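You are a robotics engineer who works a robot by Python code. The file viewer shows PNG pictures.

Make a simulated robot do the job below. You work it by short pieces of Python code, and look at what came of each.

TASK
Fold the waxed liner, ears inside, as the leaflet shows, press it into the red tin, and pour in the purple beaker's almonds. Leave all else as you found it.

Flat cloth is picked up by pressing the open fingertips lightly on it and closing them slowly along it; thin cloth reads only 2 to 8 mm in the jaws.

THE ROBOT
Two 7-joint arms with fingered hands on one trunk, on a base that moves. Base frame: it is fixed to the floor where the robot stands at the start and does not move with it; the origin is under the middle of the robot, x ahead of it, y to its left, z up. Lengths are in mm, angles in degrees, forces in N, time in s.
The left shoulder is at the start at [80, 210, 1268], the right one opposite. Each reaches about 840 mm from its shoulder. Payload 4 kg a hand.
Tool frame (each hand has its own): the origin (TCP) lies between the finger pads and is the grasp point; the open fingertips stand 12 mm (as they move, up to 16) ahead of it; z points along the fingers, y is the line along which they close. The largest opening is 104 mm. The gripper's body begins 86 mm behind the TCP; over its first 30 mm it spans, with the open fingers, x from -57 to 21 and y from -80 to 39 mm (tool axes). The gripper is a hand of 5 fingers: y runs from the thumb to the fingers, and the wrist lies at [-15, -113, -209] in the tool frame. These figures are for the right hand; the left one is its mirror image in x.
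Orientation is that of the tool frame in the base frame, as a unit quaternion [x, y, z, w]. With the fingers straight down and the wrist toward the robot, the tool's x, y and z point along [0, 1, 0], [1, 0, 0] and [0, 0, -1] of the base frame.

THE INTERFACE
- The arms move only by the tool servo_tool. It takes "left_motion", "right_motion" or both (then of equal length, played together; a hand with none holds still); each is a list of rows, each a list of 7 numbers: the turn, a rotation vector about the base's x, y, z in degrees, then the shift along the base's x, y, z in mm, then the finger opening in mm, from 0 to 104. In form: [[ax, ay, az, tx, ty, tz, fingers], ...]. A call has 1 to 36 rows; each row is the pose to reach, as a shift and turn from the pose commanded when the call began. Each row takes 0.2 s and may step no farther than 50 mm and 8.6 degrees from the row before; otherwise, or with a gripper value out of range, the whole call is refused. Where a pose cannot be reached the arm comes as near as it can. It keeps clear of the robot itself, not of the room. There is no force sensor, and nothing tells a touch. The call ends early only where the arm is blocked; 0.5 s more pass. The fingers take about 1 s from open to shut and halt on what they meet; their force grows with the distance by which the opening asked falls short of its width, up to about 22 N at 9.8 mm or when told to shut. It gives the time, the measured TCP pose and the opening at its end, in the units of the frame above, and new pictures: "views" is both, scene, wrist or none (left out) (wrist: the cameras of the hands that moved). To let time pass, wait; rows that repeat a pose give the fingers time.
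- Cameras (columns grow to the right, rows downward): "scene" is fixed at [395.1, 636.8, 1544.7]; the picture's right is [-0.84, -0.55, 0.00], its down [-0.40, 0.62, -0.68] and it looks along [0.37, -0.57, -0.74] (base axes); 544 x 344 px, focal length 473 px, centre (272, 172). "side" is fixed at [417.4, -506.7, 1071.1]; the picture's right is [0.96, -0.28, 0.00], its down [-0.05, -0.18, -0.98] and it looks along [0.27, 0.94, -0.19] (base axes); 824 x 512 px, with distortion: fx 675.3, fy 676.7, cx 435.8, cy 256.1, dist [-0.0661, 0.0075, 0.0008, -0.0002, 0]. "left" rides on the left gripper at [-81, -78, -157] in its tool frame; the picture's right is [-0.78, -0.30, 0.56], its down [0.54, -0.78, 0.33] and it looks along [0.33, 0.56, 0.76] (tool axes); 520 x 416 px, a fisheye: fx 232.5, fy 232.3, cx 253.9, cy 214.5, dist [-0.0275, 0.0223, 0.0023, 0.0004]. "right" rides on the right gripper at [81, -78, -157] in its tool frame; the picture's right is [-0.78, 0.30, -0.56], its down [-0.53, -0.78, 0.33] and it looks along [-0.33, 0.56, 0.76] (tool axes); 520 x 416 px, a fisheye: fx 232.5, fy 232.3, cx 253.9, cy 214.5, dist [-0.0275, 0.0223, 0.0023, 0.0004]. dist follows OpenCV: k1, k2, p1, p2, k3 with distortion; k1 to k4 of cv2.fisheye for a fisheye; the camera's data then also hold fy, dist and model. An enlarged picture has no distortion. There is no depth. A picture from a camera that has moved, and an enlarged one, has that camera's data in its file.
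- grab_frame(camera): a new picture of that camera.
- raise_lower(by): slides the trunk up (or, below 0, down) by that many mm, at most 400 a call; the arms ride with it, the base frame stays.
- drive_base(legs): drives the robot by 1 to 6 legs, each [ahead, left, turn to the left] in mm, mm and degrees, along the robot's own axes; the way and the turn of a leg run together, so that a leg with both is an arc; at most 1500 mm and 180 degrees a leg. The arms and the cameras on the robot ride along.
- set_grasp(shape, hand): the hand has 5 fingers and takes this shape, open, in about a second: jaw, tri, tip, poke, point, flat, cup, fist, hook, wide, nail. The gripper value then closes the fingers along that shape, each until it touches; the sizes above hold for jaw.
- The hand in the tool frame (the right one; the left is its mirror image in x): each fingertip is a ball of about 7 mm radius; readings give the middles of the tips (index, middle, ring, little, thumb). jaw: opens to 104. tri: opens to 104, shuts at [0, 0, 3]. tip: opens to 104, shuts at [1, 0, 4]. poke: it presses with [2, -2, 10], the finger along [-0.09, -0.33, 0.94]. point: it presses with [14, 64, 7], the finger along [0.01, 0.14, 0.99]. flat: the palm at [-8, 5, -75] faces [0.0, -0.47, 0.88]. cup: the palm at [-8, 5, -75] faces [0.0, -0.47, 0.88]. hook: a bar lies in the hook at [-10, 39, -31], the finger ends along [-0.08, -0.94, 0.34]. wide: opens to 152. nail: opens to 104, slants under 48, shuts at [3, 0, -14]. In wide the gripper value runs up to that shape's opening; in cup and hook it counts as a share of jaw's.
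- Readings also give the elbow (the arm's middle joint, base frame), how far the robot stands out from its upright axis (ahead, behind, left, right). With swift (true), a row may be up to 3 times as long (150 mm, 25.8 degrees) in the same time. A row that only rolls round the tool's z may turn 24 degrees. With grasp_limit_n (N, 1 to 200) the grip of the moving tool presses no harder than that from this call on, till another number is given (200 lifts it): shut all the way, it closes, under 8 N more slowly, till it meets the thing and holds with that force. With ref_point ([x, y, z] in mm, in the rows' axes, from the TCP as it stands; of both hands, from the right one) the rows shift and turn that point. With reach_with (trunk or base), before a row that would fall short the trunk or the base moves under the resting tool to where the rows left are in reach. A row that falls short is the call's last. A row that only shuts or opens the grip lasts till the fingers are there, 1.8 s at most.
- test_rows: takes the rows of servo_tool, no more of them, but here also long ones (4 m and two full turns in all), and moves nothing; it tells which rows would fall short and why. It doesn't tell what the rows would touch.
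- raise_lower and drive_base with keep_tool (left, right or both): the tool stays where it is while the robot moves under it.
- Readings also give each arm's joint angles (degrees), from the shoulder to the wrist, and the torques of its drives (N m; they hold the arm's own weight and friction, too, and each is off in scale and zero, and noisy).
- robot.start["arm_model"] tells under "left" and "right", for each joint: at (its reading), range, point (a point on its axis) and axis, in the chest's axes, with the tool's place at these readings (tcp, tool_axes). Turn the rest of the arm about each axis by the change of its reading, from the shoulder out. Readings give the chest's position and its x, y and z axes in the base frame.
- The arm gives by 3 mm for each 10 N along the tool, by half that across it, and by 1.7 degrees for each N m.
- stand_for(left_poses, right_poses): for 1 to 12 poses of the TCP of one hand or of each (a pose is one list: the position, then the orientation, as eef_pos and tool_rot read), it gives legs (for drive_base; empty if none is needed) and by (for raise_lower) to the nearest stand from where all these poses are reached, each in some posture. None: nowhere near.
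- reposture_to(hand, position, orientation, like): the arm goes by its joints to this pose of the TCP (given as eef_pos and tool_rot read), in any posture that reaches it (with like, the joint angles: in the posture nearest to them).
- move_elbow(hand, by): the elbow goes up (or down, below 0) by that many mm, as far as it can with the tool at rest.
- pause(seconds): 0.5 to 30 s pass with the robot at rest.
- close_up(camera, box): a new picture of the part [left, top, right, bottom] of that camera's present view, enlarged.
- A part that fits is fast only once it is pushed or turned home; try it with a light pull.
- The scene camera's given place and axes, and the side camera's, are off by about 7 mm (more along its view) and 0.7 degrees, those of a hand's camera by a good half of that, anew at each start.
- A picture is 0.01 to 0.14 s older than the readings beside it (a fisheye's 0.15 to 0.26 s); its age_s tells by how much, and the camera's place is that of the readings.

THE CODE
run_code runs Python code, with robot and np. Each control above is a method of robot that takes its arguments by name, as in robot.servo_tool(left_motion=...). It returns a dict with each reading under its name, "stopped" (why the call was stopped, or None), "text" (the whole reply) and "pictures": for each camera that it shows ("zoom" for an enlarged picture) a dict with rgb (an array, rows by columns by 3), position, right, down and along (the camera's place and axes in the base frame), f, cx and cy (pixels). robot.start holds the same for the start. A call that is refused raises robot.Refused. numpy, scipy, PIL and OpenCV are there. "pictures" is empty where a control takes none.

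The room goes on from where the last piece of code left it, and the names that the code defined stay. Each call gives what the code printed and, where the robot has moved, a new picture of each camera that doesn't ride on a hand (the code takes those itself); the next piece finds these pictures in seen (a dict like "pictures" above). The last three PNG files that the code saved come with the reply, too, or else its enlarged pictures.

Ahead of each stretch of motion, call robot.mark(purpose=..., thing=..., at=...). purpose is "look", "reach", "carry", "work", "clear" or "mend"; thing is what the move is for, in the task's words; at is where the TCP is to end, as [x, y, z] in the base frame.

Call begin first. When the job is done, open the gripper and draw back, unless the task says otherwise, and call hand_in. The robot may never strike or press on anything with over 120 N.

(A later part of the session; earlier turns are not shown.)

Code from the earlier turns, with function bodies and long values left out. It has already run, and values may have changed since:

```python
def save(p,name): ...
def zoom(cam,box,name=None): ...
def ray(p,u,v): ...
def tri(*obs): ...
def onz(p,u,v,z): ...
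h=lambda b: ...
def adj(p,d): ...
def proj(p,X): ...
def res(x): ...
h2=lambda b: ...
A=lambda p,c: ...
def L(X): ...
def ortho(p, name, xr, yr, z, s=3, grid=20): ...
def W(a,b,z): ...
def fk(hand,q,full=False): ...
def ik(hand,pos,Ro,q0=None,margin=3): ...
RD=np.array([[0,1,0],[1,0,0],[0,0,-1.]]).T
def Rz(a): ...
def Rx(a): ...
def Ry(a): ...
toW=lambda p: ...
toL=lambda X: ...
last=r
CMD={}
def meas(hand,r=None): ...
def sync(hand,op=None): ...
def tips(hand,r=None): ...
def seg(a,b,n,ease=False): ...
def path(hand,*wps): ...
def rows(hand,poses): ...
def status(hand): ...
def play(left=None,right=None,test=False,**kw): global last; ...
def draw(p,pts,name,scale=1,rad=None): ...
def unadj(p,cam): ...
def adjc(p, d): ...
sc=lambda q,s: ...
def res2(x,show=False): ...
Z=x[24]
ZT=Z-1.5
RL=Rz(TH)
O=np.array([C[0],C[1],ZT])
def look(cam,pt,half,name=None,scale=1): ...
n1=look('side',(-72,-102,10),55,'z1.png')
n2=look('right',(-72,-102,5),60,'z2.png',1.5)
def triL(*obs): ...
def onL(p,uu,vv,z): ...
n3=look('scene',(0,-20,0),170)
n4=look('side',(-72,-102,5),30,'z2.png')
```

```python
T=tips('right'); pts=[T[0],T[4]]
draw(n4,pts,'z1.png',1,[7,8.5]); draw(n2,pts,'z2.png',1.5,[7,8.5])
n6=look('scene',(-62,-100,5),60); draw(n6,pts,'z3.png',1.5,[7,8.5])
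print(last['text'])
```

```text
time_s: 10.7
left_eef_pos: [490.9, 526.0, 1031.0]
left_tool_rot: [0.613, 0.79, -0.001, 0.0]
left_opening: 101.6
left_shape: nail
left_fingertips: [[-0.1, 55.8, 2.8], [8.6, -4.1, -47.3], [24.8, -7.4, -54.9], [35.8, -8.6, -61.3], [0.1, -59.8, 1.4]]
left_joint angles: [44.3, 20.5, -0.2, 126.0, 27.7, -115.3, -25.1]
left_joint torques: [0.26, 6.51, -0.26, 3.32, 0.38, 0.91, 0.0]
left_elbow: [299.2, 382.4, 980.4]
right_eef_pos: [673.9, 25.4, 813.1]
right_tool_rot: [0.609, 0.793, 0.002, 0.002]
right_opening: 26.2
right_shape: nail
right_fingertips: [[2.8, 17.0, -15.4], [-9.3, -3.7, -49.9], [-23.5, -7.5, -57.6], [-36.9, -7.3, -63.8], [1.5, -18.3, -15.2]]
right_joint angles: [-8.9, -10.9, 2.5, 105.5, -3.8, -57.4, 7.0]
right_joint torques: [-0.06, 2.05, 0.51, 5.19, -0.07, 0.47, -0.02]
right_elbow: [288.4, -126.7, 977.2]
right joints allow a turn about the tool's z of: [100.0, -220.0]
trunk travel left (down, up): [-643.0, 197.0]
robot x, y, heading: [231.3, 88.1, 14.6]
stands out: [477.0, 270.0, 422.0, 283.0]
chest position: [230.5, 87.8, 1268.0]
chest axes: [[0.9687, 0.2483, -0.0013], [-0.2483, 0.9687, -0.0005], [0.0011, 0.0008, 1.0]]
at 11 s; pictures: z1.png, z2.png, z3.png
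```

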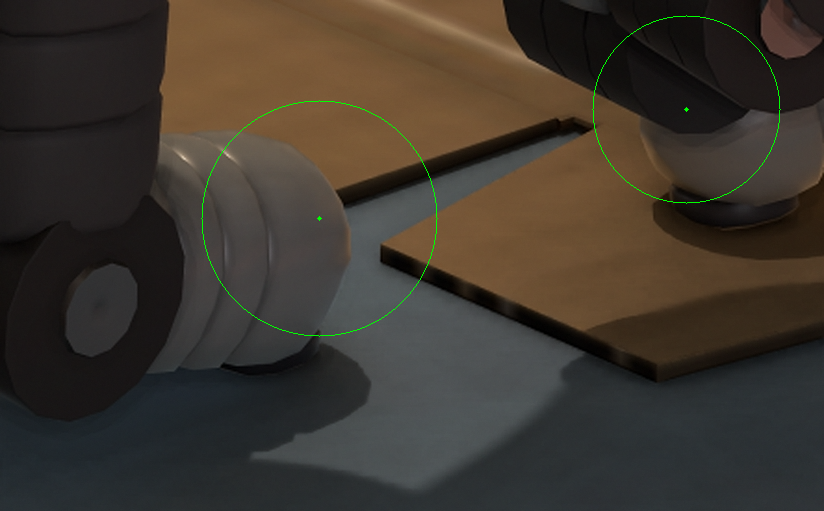

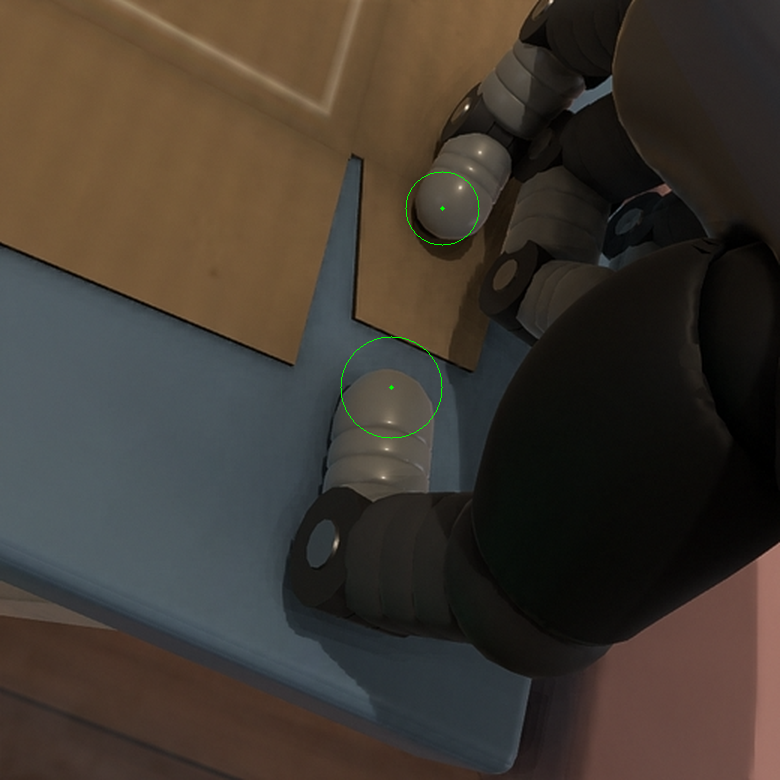

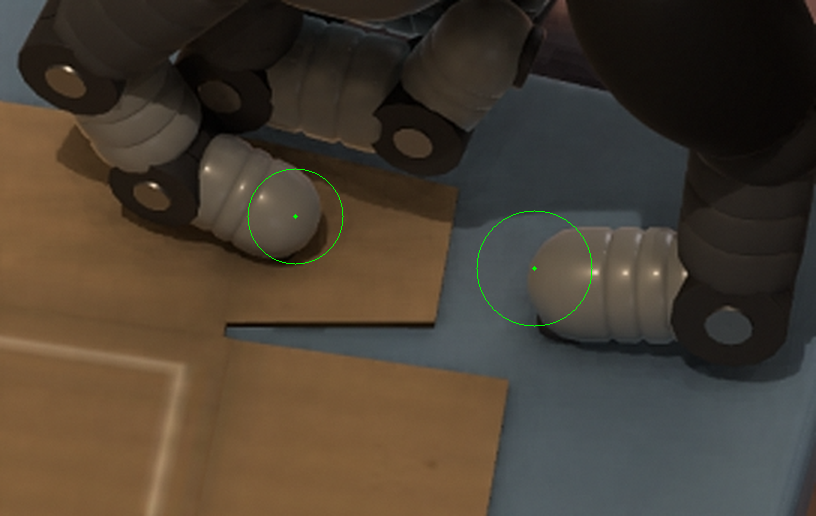

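```python
from scipy.ndimage import map_coordinates, gaussian_filter
from scipy.optimize import minimize
def rectpts():
    a=np.linspace(-1,1,40); P_=[];N_=[]
    for s_ in(-1,1):
        P_+=[(s_*53.8,72.8*t) for t in a]; N_+=[(1,0)]*40
        P_+=[(53.8*t,s_*72.8) for t in a]; N_+=[(0,1)]*40
    return np.array(P_),np.array(N_,float)
RP,RN=rectpts()
def fitliner(pics,guess,z=1.5,rng=(12,12,8)):
    gs=[gaussian_filter(p['rgb'][...,2].astype(float)+p['rgb'][...,1],1.0) for p in pics]
    def score(x,w=2.5):
        Rm=Rz(x[2])[:2,:2]; tot=0
        for p,g in zip(pics,gs):
            I=[]
            for k in(0,w,-w):
                q=(RP+k*RN)@Rm.T+x[:2]; c=proj(p,O+np.c_[q,np.full(len(q),z)]@RL.T)
                I.append(map_coordinates(g,[c[:,1],c[:,0]],order=1,cval=0))
            tot+=np.tanh(np.clip(I[0]-np.maximum(I[1],I[2]),0,None)/40).mean()
        return -tot
    best=min(((score(np.array([guess[0]+a,guess[1]+b,guess[2]+c])),a,b,c) for a in np.arange(-rng[0],rng[0]+.1,1.5) for b in np.arange(-rng[1],rng[1]+.1,1.5) for c in np.arange(-rng[2],rng[2]+.1,1.)))
    x0_=np.array(guess,float)+best[1:]
    s=minimize(score,x0_,method='Nelder-Mead',options=dict(initial_simplex=np.r_[[x0_],x0_+np.eye(3)*.7],xatol=.02))
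    print('liner',np.round(s.x,1),'score',round(-s.fun,2)); return s.x
LP=fitliner([look('scene',(10,5,0),190)],(10,5,6),rng=(5,5,3))
def LN(p): return np.r_[LP[:2],0]+Rz(LP[2])@np.array(p,float)
def RN_(yaw=0): return Rz(LP[2]+yaw)@RD
print(LN((-87.7,-102,0)))
pl_=path('left',((-40,200,160),Rz(-45)@RD,90,8),(LN((0,20,25)),RN_(-80),80,8,True))
play(left=pl_,test=True)
```

```text
liner [10.   5.6  6.6] score 0.77
[ -65.4 -105.7    0. ]
every row is in reach
left fingertips at the last pose, as now bent (base frame): [[737.0, 117.0, 842.0], [713.0, 173.0, 892.0], [725.0, 184.0, 900.0], [734.0, 190.0, 907.0], [676.0, 216.0, 843.0]]
at 11 s; pictures: scene, side, 060_zoom.png
```

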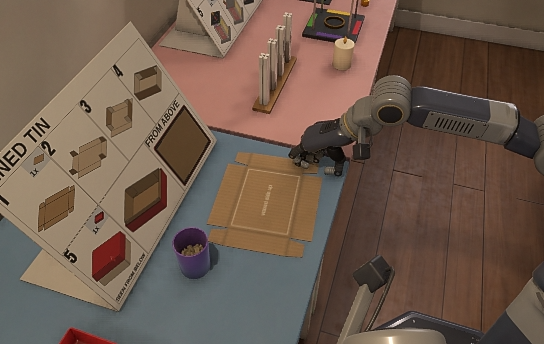

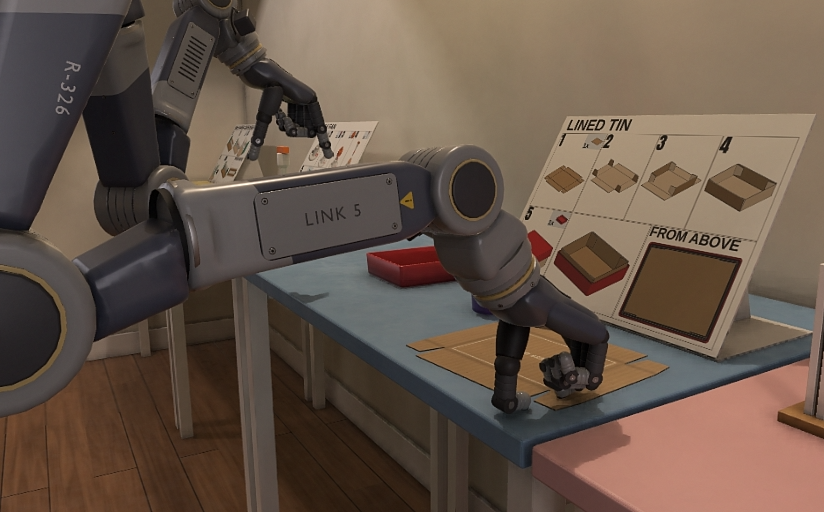

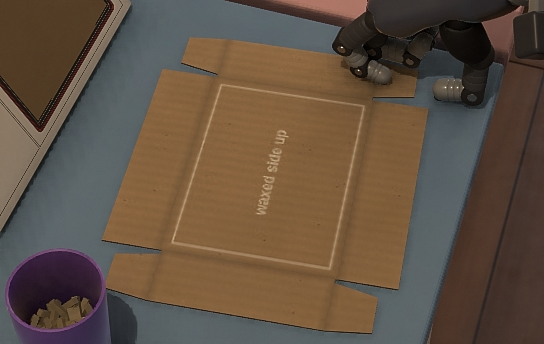

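```python
TL0=look('left',(120,425,15),160,'z3.png',1.5)
robot.mark(purpose='mend',thing='waxed liner, hold the base and reset at the ear',at=toW(LN((0,20,10))).tolist())
tgt=LN((-87.7-13+30.2,-102.5,0))
pr_=path('right',((-63,-102,2),RD,32,2),(tgt+[0,0,4],RN_(),46,3))
play(left=pl_,right=pr_)
print(last['left_fingertips'],last['right_fingertips'])
n1=look('side',LN((-20,-30,15)),130,'z1.png')
n2=look('left',LN((0,0,5)),120,'z2.png',1.5)
```

```text
t 14.7 stopped None
left pos [ 6.6 26.5 27.1] err [-1.1  1.   2.1] rot err [0.1 0.  0.1] open 78.1 / 80.0 idx [ 20.6 -17.8  23.7] thumb [-6.9 72.8 24.2]
   q [-0.8, 28.1, -29.3, 73.2, 39.2, -71.2, -46.1] tq [0.42, 9.97, 1.27, 5.81, 0.69, 0.79, 0.01]
right pos [ -47.7 -106.3    2.4] err [ 0.6 -2.1 -1.6] rot err [ 0.1 -0.1 -0.3] open 46.0 / 46.0 idx [ -18.4 -101.6   16.8] thumb [ -78.3 -108.    17.6]
   q [-8.1, -7.4, 5.6, 104.8, 3.8, -60.4, -5.1] tq [0.08, 3.78, 0.31, 6.46, 0.19, 0.77, -0.03]
[[0.7, 46.4, 3.3], [8.6, -4.1, -47.3], [24.8, -7.4, -54.9], [35.8, -8.6, -61.3], [0.3, -48.3, 3.0]] [[1.5, 29.7, -14.4], [-9.0, -3.2, -47.6], [-24.1, -6.8, -54.5], [-35.5, -8.2, -61.8], [1.7, -30.5, -15.3]]
at 15 s; pictures: scene, side, z3.png, z1.png, z2.png
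```

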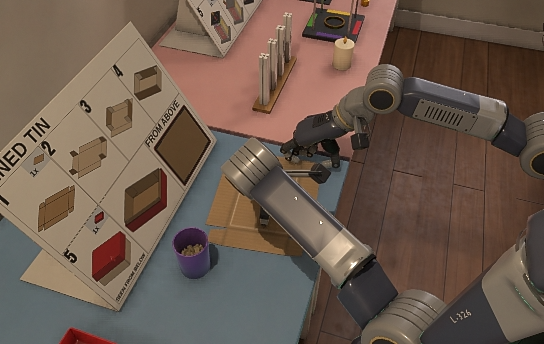

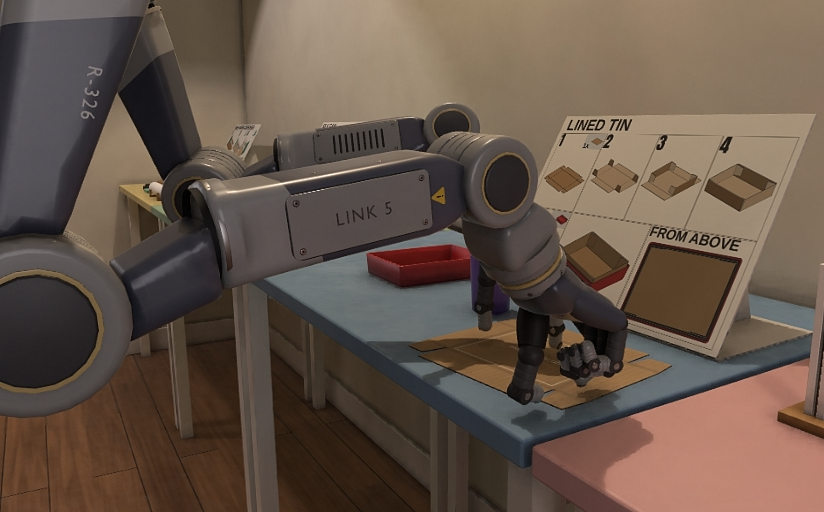

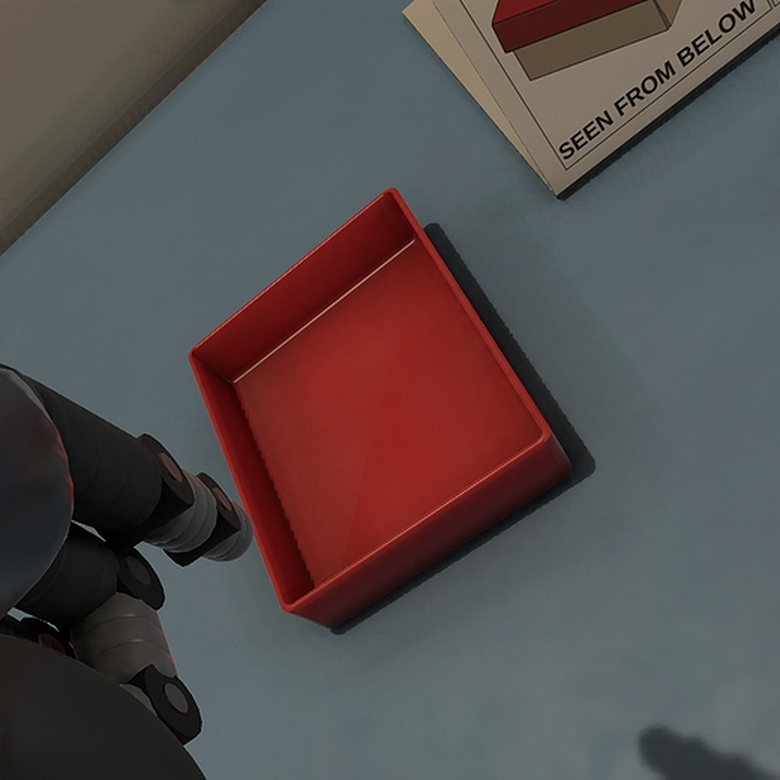

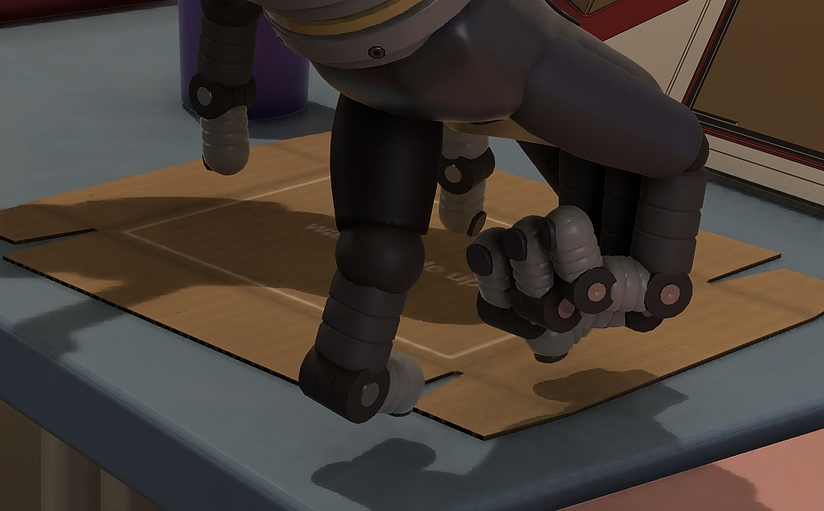

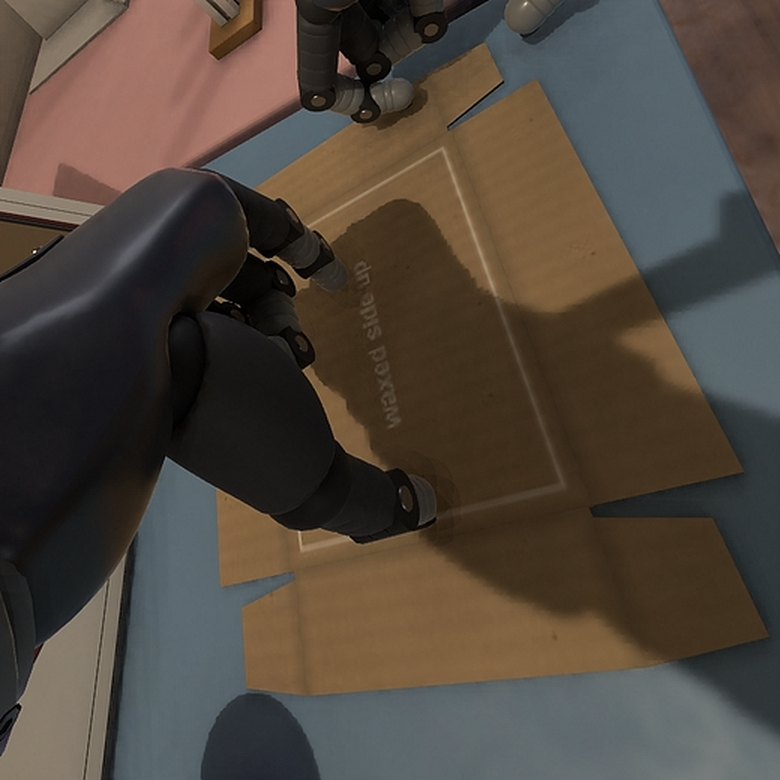

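```python
robot.mark(purpose='work',thing='waxed liner, near right ear',at=toW(LN((-60,-102,-7))).tolist())
p0=LN((-87.7-13+30.2,-101.5,-7.5))
play(left=path('left',(LN((0,20,11)),RN_(-80),80,2),(LN((0,20,6)),RN_(-80),80,2)),
     right=path('right',(p0+[0,0,6],RN_(),46,2),(p0,RN_(),46,2),(LN((-87.7-3+30.2,-101.5,-7.5)),RN_(),46,4)))
n1=look('side',LN((-85,-102,5)),35,'z1.png')
n2=look('right',LN((-75,-102,5)),50,'z2.png',1.5)
n3=look('left',LN((-75,-102,5)),60,'z3.png',1.5)
```

```text
t 16.8 stopped None
left pos [ 7.6 24.9 13.6] err [-0.1 -0.7  7.6] rot err [-0.1 -0.3  0.3] open 83.9 / 80.0 idx [ 21.8 -19.3  10.5] thumb [-6.1 71.1 10.4]
   q [-1.3, 27.8, -29.2, 70.6, 39.7, -68.6, -47.6] tq [-0.44, 6.28, -0.66, 1.82, -0.28, 0.05, -0.05]
right pos [ -38.5 -102.1   -4.3] err [-0.   0.   3.2] rot err [ 0.2 -0.6 -0.2] open 44.8 / 46.0 idx [ -9.6 -97.3  11. ] thumb [ -69.2 -103.8   10.7]
   q [-8.3, -5.6, 5.3, 101.5, 3.4, -58.5, -4.7] tq [0.37, 3.56, 0.45, 4.04, -0.04, 0.6, -0.09]
at 17 s; pictures: scene, side, z1.png, z2.png, z3.png
```

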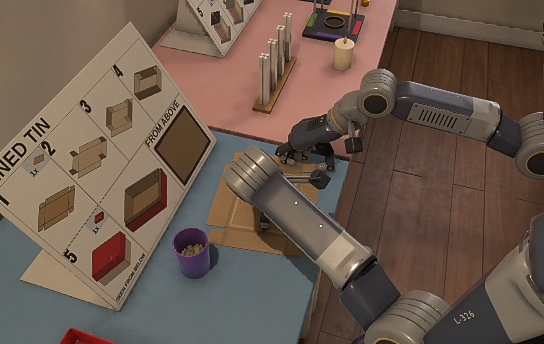

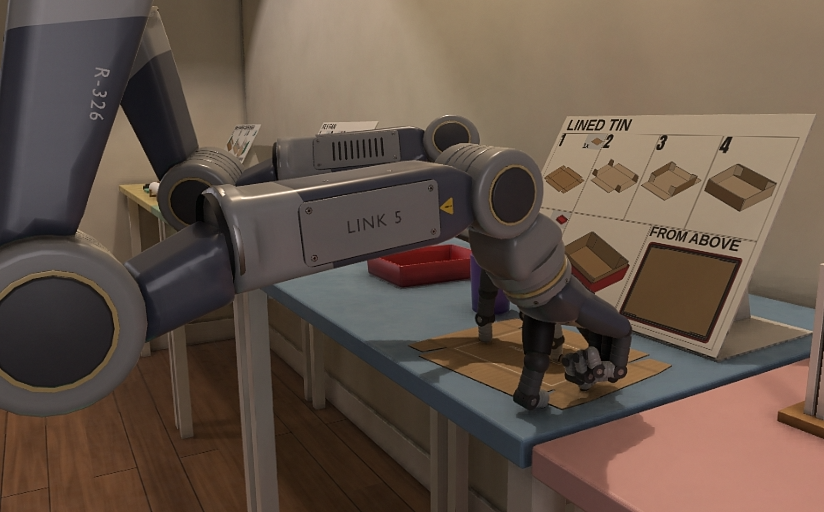

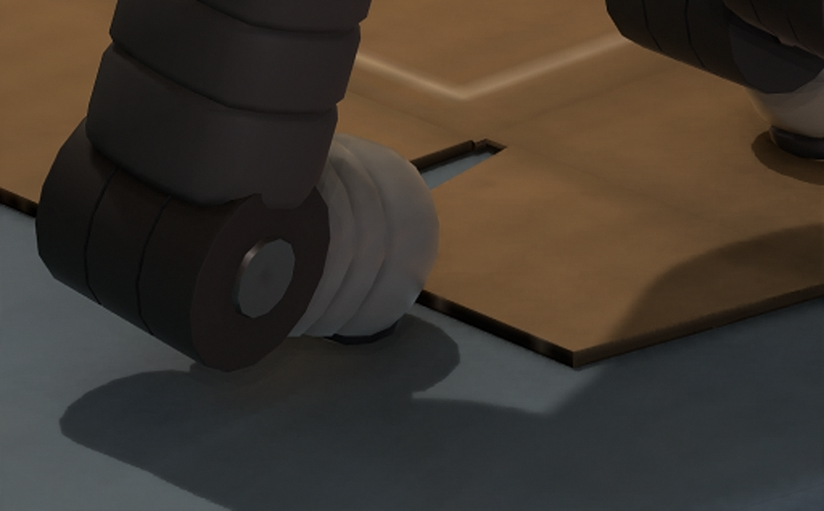

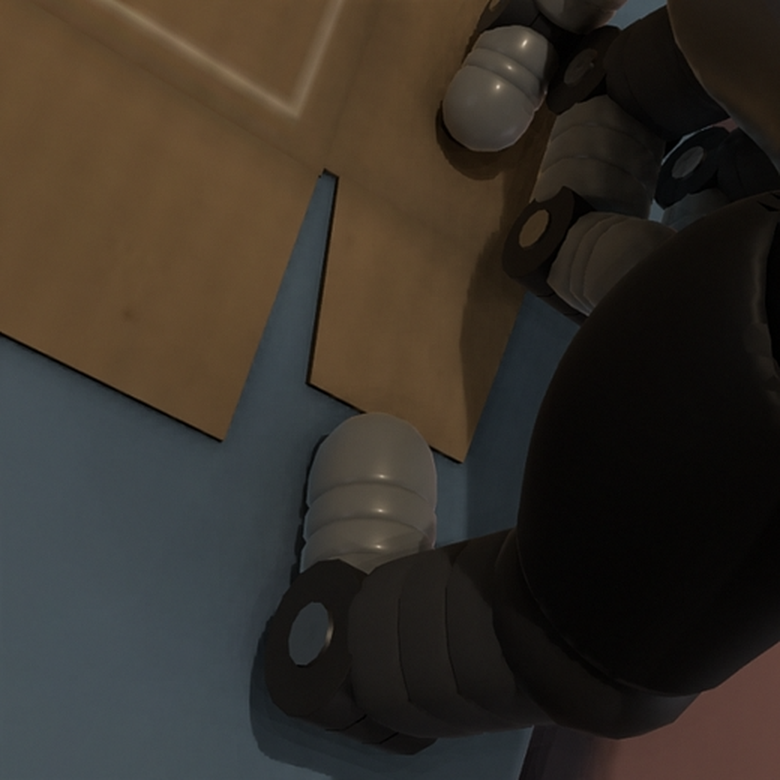

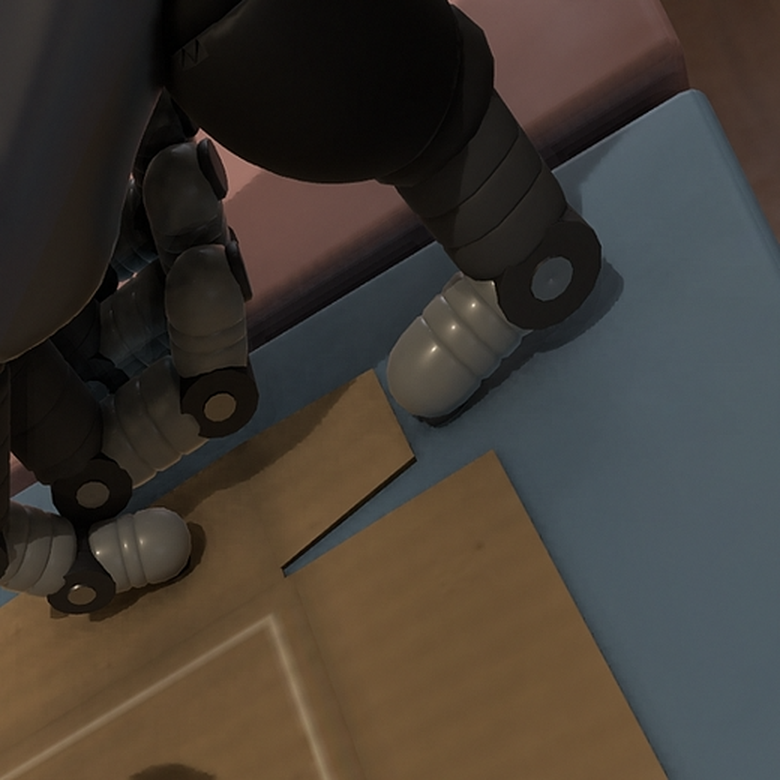

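```python
def inL(p): return Rz(-LP[2])@(np.array(p)-np.r_[LP[:2],0])
for nm,o in (('thumb',((n1,335,235),(n2,*sc((372,475),1.5)),(n3,*sc((432,372),1.5)))),('eo',((n1,575,350),(n2,*sc((461,461),1.5)),(n3,*sc((373,369),1.5)))),('ei',((n2,*sc((309,382),1.5)),(n3,*sc((415,459),1.5)))),('idx',((n2,*sc((487,107),1.5)),(n3,*sc((156,545),1.5))))):
    X,e=triL(*o); print(nm,inL(X),e)
print(inL(tips('right')[4]),inL(tips('right')[0]))
n4=look('left',LN((-90,-102,4)),22,'z3.png',1.5)
```

```text
thumb [ -91.6 -100.2    7.5] [0.6 1.4 1.5]
eo [ -82.  -117.7    0.9] [0.6 1.1 1.4]
ei [-81.7 -93.3  -3.2] [0.6 0.6]
idx [ -30.8 -103.     5.1] [0.8 0.8]
[-91.2 -99.7  10.7] [ -31.3 -100.    11. ]
at 17 s; pictures: z3.png
```

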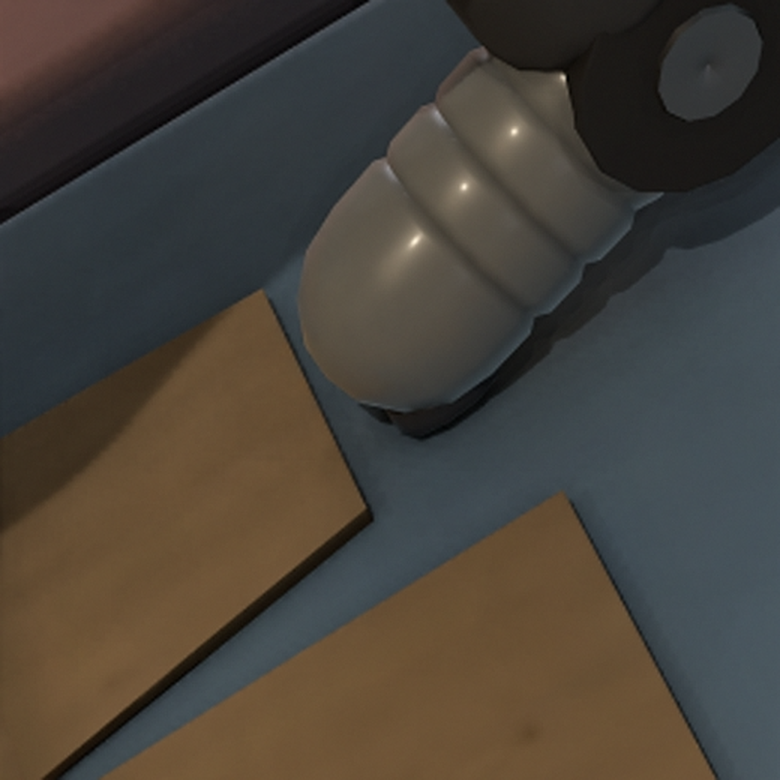

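```python
LP=fitliner([look('side',LN((0,0,0)),150)],LP,rng=(6,4.5,3))
cur=CMD['right']
play(right=path('right',(cur[0]+Rz(LP[2])@np.array([8,-1,0]),cur[1],46,4)))
n1=look('side',LN((-85,-102,5)),35,'z1.png')
n4=look('left',LN((-88,-102,4)),25,'z3.png',1.5)
print(inL(tips('right')[4]),inL(tips('right')[0]))
```

```text
liner [13.9  6.9  7.8] score 0.33
t 18.1 stopped None
right pos [ -32.6 -102.7   -4.4] err [-2.1 -0.6  3.1] rot err [ 0.1 -0.7 -0.2] open 47.1 / 46.0 idx [ -2.8 -98.3  10.3] thumb [ -64.4 -104.9    9.2]
   q [-8.2, -4.4, 5.4, 100.6, 3.5, -58.8, -5.0] tq [0.21, 4.64, 0.64, 3.62, -0.11, 0.82, -0.05]
[ -92.7 -100.2    9.2] [ -30.8 -101.9   10.3]
at 18 s; pictures: scene, side, z1.png, z3.png
```

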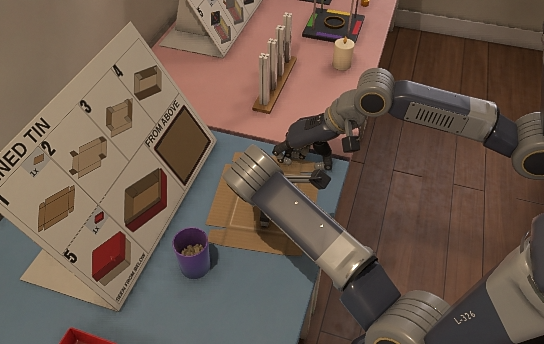

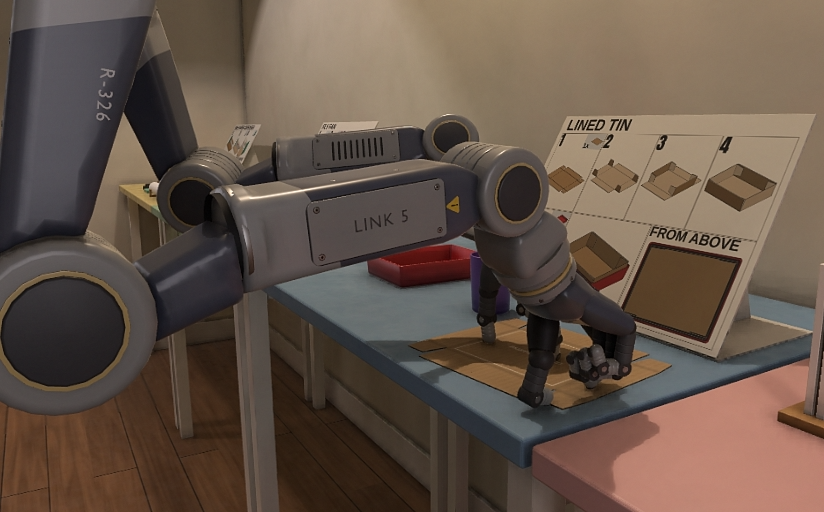

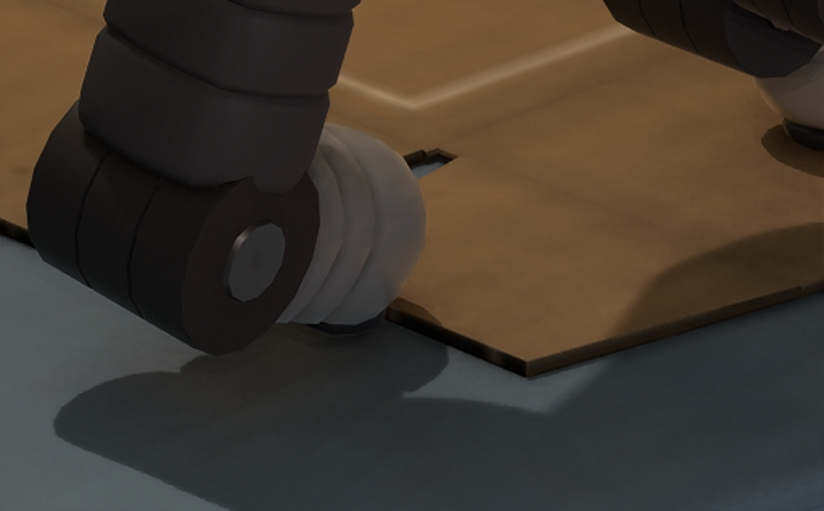

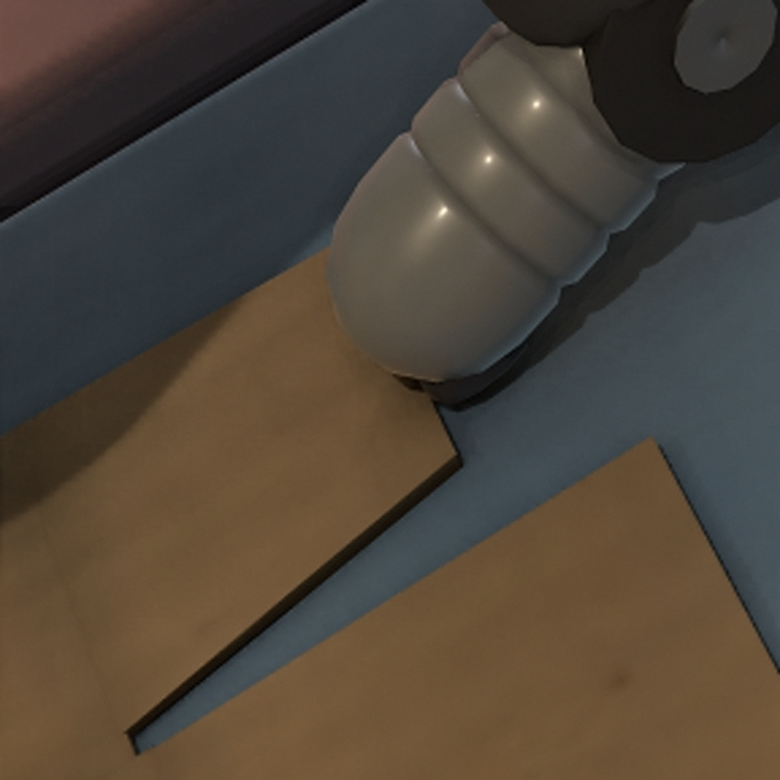

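```python
cur=CMD['right']; D=lambda a,b,c:Rz(LP[2])@np.array([a,b,c],float)
play(right=path('right',(cur[0]+D(0.7,0,5),cur[1],46,3),(cur[0]+D(2.2,0,12),cur[1],46,3)))
n1=look('side',LN((-80,-102,8)),40,'z1.png')
n4=look('left',LN((-80,-102,8)),35,'z3.png',1.5)
print(inL(tips('right')[4]),inL(tips('right')[0]))
```

```text
t 19.7 stopped None
right pos [ -28.9 -103.3    4.9] err [-0.7 -1.6  0.4] rot err [ 0.1 -0.1 -0.2] open 45.5 / 46.0 idx [  1.3 -99.7  19. ] thumb [ -59.6 -106.    20.3]
   q [-8.1, -3.3, 5.5, 101.7, 3.3, -61.3, -4.9] tq [0.05, 5.09, 0.48, 6.22, 0.15, 0.76, -0.04]
[ -88.1 -101.9   20.3] [ -27.  -103.9   19. ]
at 20 s; pictures: scene, side, z1.png, z3.png
```

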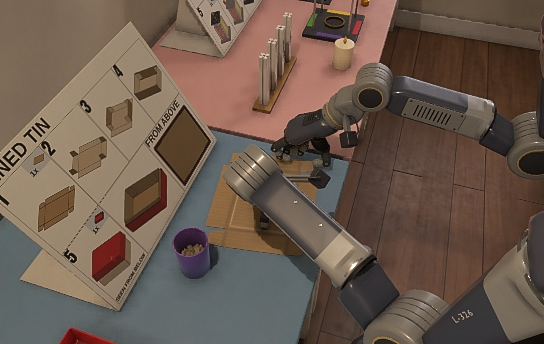

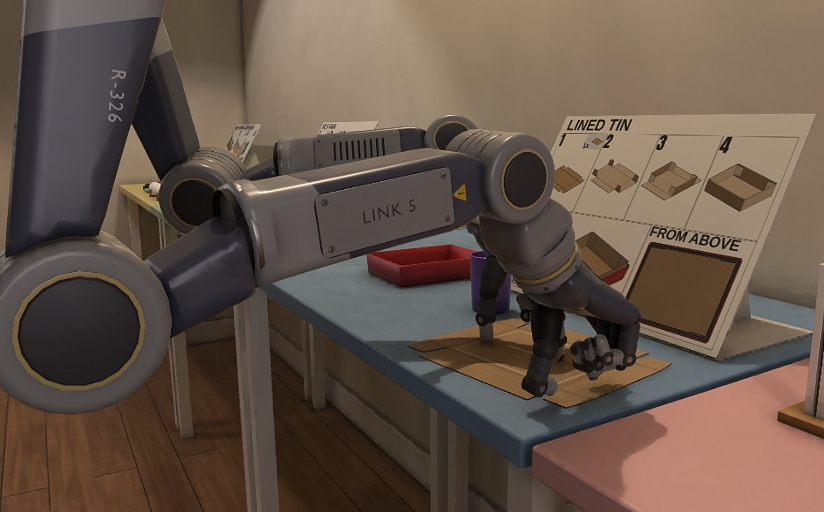

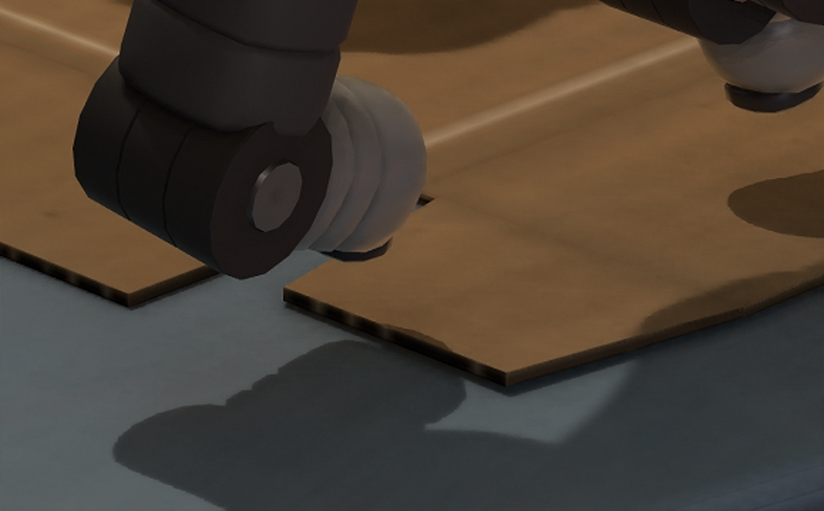

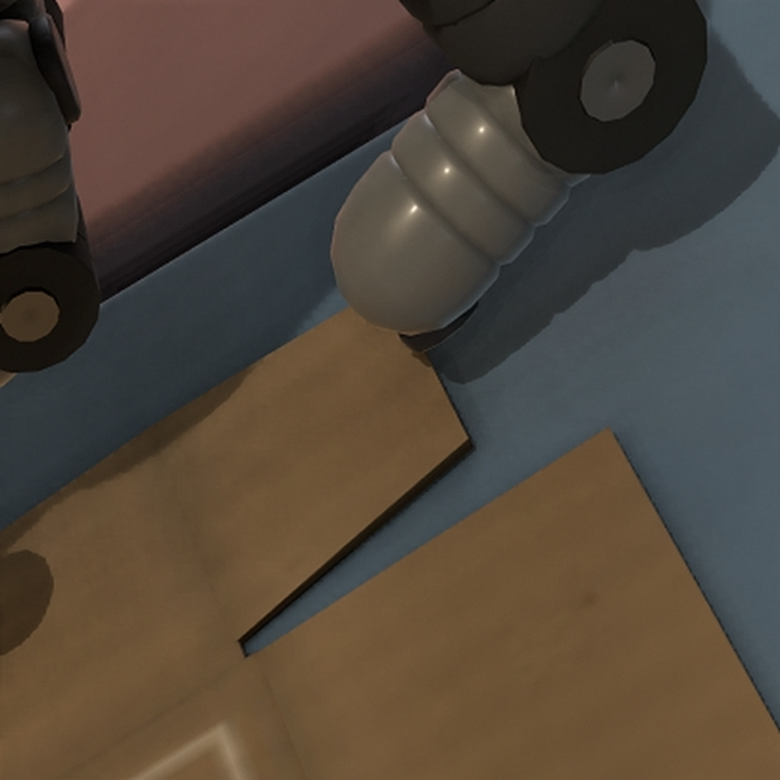

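```python
def chestL():
    return toL(last['chest position']), RL.T@np.array(last['chest axes']).T
print(chestL()[0])
SPH=np.array([(0,-30,-14,9),(0,-52,-17,11),(0,-48,-50,12),(0,-40,-90,22),(0,30,-14,7),(3,50,-27,9),(8,55,-66,11),(10,22,-100,14),(-24,15,-52,22),(-24,45,-55,15),(-45,20,-60,14),(-30,40,-85,20),(-17,-5,-105,38),(-17,-45,-140,40),(-15,-80,-175,42),(-15,-113,-209,50),(81,-78,-157,25)],float)
def sph(hand,p,Ro,o):
    S=SPH.copy()
    if o>55: S[0]=(0,-o/2-8,3,9);S[1]=(0,-o/2-10,-22,11);S[4]=(0,o/2+7,3,7);S[5]=(3,o/2+12,-20,9)
    if hand=='left': S[:,0]*=-1
    return np.c_[p+S[:,:3]@Ro.T,S[:,3]]
def gap(l,r):
    a=sph('left',*l);b=sph('right',*r)
    d=np.linalg.norm(a[:,None,:3]-b[None,:,:3],axis=2)-a[:,3,None]-b[None,:,3]
    i=np.unravel_index(d.argmin(),d.shape); return round(d.min(),1),int(i[0]),int(i[1])
def ikL(hand,p,Ro,q0=None,shift=(0,0,0)):
    c,Rc=chestL(); c=c+shift
    q,a,b=ik(hand,Rc.T@(p-c),Rc.T@Ro,q0 if q0 is not None else last[hand+'_joint angles'])
    el=c+Rc@fk(hand,q,True)[2][3]
    return q,round(a,1),round(b,1),el
TO={'right':np.array([0.8,-30.5,-14.3]),'left':np.array([-0.8,-30.5,-14.3])}
def thumbpose(hand,pt,Ro,o=46): return (np.array(pt,float)-Ro@TO[hand],Ro,o)
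cu,cv=-55,40
for sh in((0,0,0),(-100,0,0)):
  print('shift',sh)
  for yaw in(0,-25):
    Rw=Rz(yaw)@Ry(-27)@RD
    for nm,pt in(('earL',(cu-102,cv+79,-9)),('earR',(cu-102,cv-79,-9)),('earR2',(cu-102,cv-50,22)),('wall0',(cu-110,cv,-9)),('wall1',(cu-70,cv,30))):
        w=thumbpose('left',pt,Rw); hold=(np.array([cu+45,cv,10.]),Rz(105)@RD,62)
        print(yaw,nm,*ikL('left',w[0],w[1],shift=sh),gap(w,hold))
  for yaw in(105,15,-75): print('hold',yaw,*ikL('right',np.array([cu+45,cv,10.]),Rz(yaw)@RD,shift=sh))
```

```text
[-473.6   73.3  449.1]
shift (0, 0, 0)
0 earL [-27.9 -24.7 -19.9  98.4 -76.5 -47.   86.3] 0.0 0.0 [-515.1  355.7  184.8] (np.float64(53.2), 6, 6)
0 earR [  45.3  -17.  -102.5   75.6  -82.6  -60.1   86.9] 0.0 0.0 [-466.8  236.7  161.3] (np.float64(62.6), 6, 16)
0 earR2 [ 26.5  -8.1 -92.4  87.  -71.  -68.2  82. ] 0.0 0.0 [-439.4  281.5  152.4] (np.float64(44.4), 6, 16)
0 wall0 [-26.9 -11.3 -37.2  89.3 -72.6 -63.7  88.3] 0.0 0.0 [-453.8  326.8  158.5] (np.float64(63.4), 9, 6)
0 wall1 [-18.6  -8.1 -39.8  94.6 -66.2 -61.7  76.9] 0.0 0.0 [-443.3  312.7  154.7] (np.float64(23.1), 9, 7)
-25 earL [  2.5 -33.6 -17.8 102.2  38.6  -9.8 -52.1] 0.0 0.0 [-575.3  282.1  209.9] (np.float64(51.7), 9, 6)
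-25 earR [-17.6  -6.6 -44.1  86.  -64.1 -39.9  71.4] 0.0 0.0 [-435.1  310.1  153.1] (np.float64(54.6), 11, 16)
-25 earR2 [ 41.7 -46.3 -52.9  96.2  15.4  -8.8 -56.6] 0.0 0.0 [-574.1  145.7  250.8] (np.float64(40.7), 6, 16)
-25 wall0 [ 26.1 -38.1 -41.   96.5  25.3  -6.6 -53.4] 0.0 0.0 [-577.3  209.1  222.6] (np.float64(67.6), 9, 6)
-25 wall1 [ 36.8 -36.8 -48.8 101.4  11.5 -17.  -43. ] 0.0 0.0 [-556.   181.6  216.9] (np.float64(19.9), 9, 7)
hold 105 [ -8.7  31.7  -2.7  61.3  38.4 -95.2 -91.9] 0.0 0.0 [-259.6 -119.9  183.4]
hold 15 [-21.9   7.9  -4.9  91.7  -6.8 -63.4  12.2] 0.0 0.0 [-378.4 -132.3  149.2]
hold -75 [ -40.7   33.3    0.9   58.8  -35.3 -106.1  108.5] 0.0 0.0 [-285.6  -43.1  187.6]
shift (-100, 0, 0)
0 earL [ -1.7 -11.9 -29.8  90.3 -64.2 -34.9  68.7] 0.0 0.0 [-571.9  294.8  159.5] (np.float64(53.2), 6, 6)
0 earR [-23.8  18.5 -50.7  67.6 -51.4 -68.7  91.2] 0.0 0.0 [-411.3  261.1  161. ] (np.float64(62.6), 6, 16)
0 earR2 [-18.6  11.7 -46.7  79.1 -54.2 -66.4  81.1] 0.0 0.0 [-443.7  279.6  153. ] (np.float64(44.4), 6, 16)
0 wall0 [-12.5   0.1 -40.5  81.9 -63.5 -54.   80.7] 0.0 0.0 [-504.8  297.6  149.5] (np.float64(63.4), 9, 6)
0 wall1 [-11.6   6.  -38.9  84.7 -54.4 -55.3  71.2] 0.0 0.0 [-474.9  290.3  149.6] (np.float64(23.1), 9, 7)
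-25 earL [ 14.3 -15.1 -26.2  92.6  28.3 -18.8 -38.8] 0.0 0.0 [-588.5  267.7  164.5] (np.float64(51.7), 9, 6)
-25 earR [-18.2   6.4 -35.6  76.7 -49.5 -32.8  62. ] 0.0 0.0 [-473.3  286.9  149.6] (np.float64(54.6), 11, 16)
-25 earR2 [-11.1   1.3 -35.7  86.8 -39.3 -32.2  45.9] 0.0 0.0 [-500.2  294.9  149.2] (np.float64(40.7), 6, 16)
-25 wall0 [ 49.9 -24.3 -61.2  87.6  13.9 -15.5 -39. ] 0.0 0.0 [-593.2  192.8  179.9] (np.float64(67.6), 9, 6)
-25 wall1 [ -1.9  -0.6 -31.8  89.8 -19.3 -26.9  21.4] 0.0 0.0 [-513.   293.   149.7] (np.float64(19.9), 9, 7)
hold 105 [ -10.4   57.4   10.2   19.    27.8  -84.2 -105.2] 0.0 0.0 [-260.8  -94.7  271.3]
hold 15 [-19.9  25.2  -0.4  70.5  -3.  -58.9   5.2] 0.0 0.0 [-395.2 -102.7  169.2]
hold -75 [-32.   53.7  -5.6  25.6 -30.2 -92.3 111.3] 0.0 0.0 [-301.4  -21.   255.7]
at 20 s; pictures: none, as the robot has not moved
```

```python
Rw=Ry(-25)@RD
t=play(left=[(np.array([-100,200,100.]),RD,46),thumbpose('left',(cu-102,cv+79,-9),Rw),thumbpose('left',(cu-102,cv-79,-9),Rw),thumbpose('left',(cu-125,cv,-9),Rw),thumbpose('left',(cu-70,cv,30),Rw)],
  right=[(np.array([-30,-100,100.]),RD,46)]+[(np.array([cu+45,cv,10.]),Rz(105)@RD,62)]*4,test=True)
for sh in((0,0,-80),(-70,0,-80),(-70,0,0),(-70,-60,-60)):
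  print('shift',sh)
  for hand,yaw in(('left',0),('right',0)):
    Rw_=Rz(yaw)@Ry(-25)@RD; q0=[-10,0,-35,85,-55,-50,70] if hand=='left' else [-30,0,-20,85,-55,-50,70]
    for nm,pt in(('earL',(cu-102,cv+79,-9)),('earR',(cu-102,cv-79,-9)),('wall0',(cu-110,cv,-9))):
        w=thumbpose(hand,pt,Rw_); print(hand,nm,*ikL(hand,w[0],w[1],q0,shift=sh))
  for yaw in(105,-75): print('hold',yaw,*ikL('right',np.array([cu+45,cv,10.]),Rz(yaw)@RD,shift=sh))
lc=robot.grab_frame(camera='right')['pictures']['right']; save(lc,'z1.png')
lc=robot.grab_frame(camera='left')['pictures']['left']; save(lc,'z2.png')
```

```text
every row is in reach
left fingertips at the last pose, as now bent (base frame): [[651.0, 165.0, 866.0], [583.0, 156.0, 891.0], [573.0, 169.0, 897.0], [566.0, 180.0, 903.0], [566.0, 142.0, 827.0]]
right fingertips at the last pose, as now bent (base frame): [[671.0, 201.0, 843.0], [697.0, 177.0, 876.0], [712.0, 182.0, 884.0], [722.0, 187.0, 891.0], [702.0, 148.0, 844.0]]
shift (0, 0, -80)
left earL [-16.6 -27.3 -28.5 114.8 -64.3 -50.1  62.9] 0.0 0.0 [-536.7  336.3  110.9]
left earR [-35.1  10.5 -45.8  90.6 -53.5 -86.9  79.4] 0.0 0.0 [-351.5  269.    72.1]
left wall0 [-17.5 -11.6 -46.4 104.8 -65.3 -70.   70.6] 0.0 0.0 [-458.7  318.4   78.3]
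right earL [-38.7  -4.1 -30.9 101.5 -60.3 -75.2  72.3] 0.0 0.0 [-423.1 -170.3   71. ]
right earR [-32.3 -33.8  -6.8 120.1 -55.3 -43.3  62.2] 0.0 0.0 [-554.2 -236.5  130.6]
right wall0 [-33.4 -21.7 -22.8 113.1 -63.2 -60.   67.9] 0.0 0.0 [-502.6 -214.    96.9]
hold 105 [  -7.8   35.5   -4.    71.3   41.  -105.7  -82.8] 0.0 0.0 [-242.1 -120.4  113.4]
hold -75 [ -52.5   38.3   20.8   69.   -51.6 -112.    94. ] 0.0 0.0 [-298.5    0.3  122.3]
shift (-70, 0, -80)
left earL [-10.3 -15.1 -26.7 109.  -51.  -48.4  52. ] 0.0 0.0 [-555.2  308.6   84.4]
left earR [-30.8  15.2 -40.3  85.5 -49.3 -77.8  75.1] 0.0 0.0 [-401.9  258.9   76.1]
left wall0 [-15.2  -2.1 -40.9  99.8 -55.4 -65.6  65.3] 0.0 0.0 [-484.7  301.3   70.3]
right earL [-35.    2.7 -24.1  95.9 -53.6 -67.3  66.1] 0.0 0.0 [-467.7 -147.5   68.5]
right earR [-28.9 -20.3  -0.3 113.7 -39.2 -41.7  45.5] 0.0 0.0 [-577.1 -196.4   94.4]
right wall0 [-28.9 -11.6 -16.7 107.5 -52.1 -54.8  57.8] 0.0 0.0 [-535.9 -180.8   78.9]
hold 105 [  -9.2   49.1    0.4   48.7   37.  -100.5  -90.7] 0.0 0.0 [-257.5 -107.   158. ]
hold -75 [ -35.3   48.     0.3   50.6  -37.  -108.5  100.3] 0.0 0.0 [-296.3  -19.6  153.9]
shift (-70, 0, 0)
left earL [ -9.5 -15.6 -25.1  94.1 -63.4 -38.   68.9] 0.0 0.0 [-558.6  307.4  165.5]
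left earR [-31.4  14.  -41.4  71.4 -53.7 -69.8  88.4] 0.0 0.0 [-407.4  262.   154.8]
left wall0 [-14.5  -3.6 -40.1  85.5 -63.3 -56.3  79.6] 0.0 0.0 [-492.9  302.9  151.1]
right earL [-34.6   1.3 -24.2  81.8 -60.7 -58.6  80.5] 0.0 0.0 [-473.6 -151.5  148.7]
right earR [-26.6 -20.2  -1.7  98.3 -54.3 -30.5  63.3] 0.0 0.0 [-578.7 -192.4  174.2]
right wall0 [-28.6 -12.3 -15.7  92.8 -62.6 -45.3  74. ] 0.0 0.0 [-539.7 -182.   160. ]
hold 105 [-10.2  47.6   3.6  36.2  33.9 -89.6 -99.9] 0.0 0.0 [-264.1 -103.   232.1]
hold -75 [-34.5  46.2  -1.9  38.4 -33.4 -97.5 109.2] 0.0 0.0 [-300.1  -26.6  227.2]
shift (-70, -60, -60)
left earL [-13.2 -22.  -11.  110.5 -42.6 -35.5  44.9] 0.0 0.0 [-589.1  256.6  118.6]
left earR [-17.7   2.2 -41.6  92.9 -55.1 -66.3  70.7] 0.0 0.0 [-462.2  235.1   89.2]
left wall0 [-10.9 -14.3 -30.2 104.3 -56.7 -49.3  59.6] 0.0 0.0 [-550.4  249.8  103.1]
right earL [-43.1  12.6 -25.1  82.4 -53.5 -72.1  75.4] 0.0 0.0 [-427.8 -172.4   92.4]
right earR [-27.7 -13.7 -12.8 105.3 -51.5 -48.2  58. ] 0.0 0.0 [-547.1 -243.   102. ]
right wall0 [-33.   -2.4 -23.5  96.4 -56.2 -62.6  68.1] 0.0 0.0 [-490.5 -221.5   90. ]
hold 105 [-16.3  51.2   1.9  41.2  35.5 -92.5 -89.1] 0.0 0.0 [-255.8 -138.7  185.9]
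hold -75 [ -39.5   56.5   -3.4   32.   -31.2 -103.8  111.7] 0.0 0.0 [-281.7  -50.   207.1]
at 20 s; pictures: scene, side, z1.png, z2.png
```

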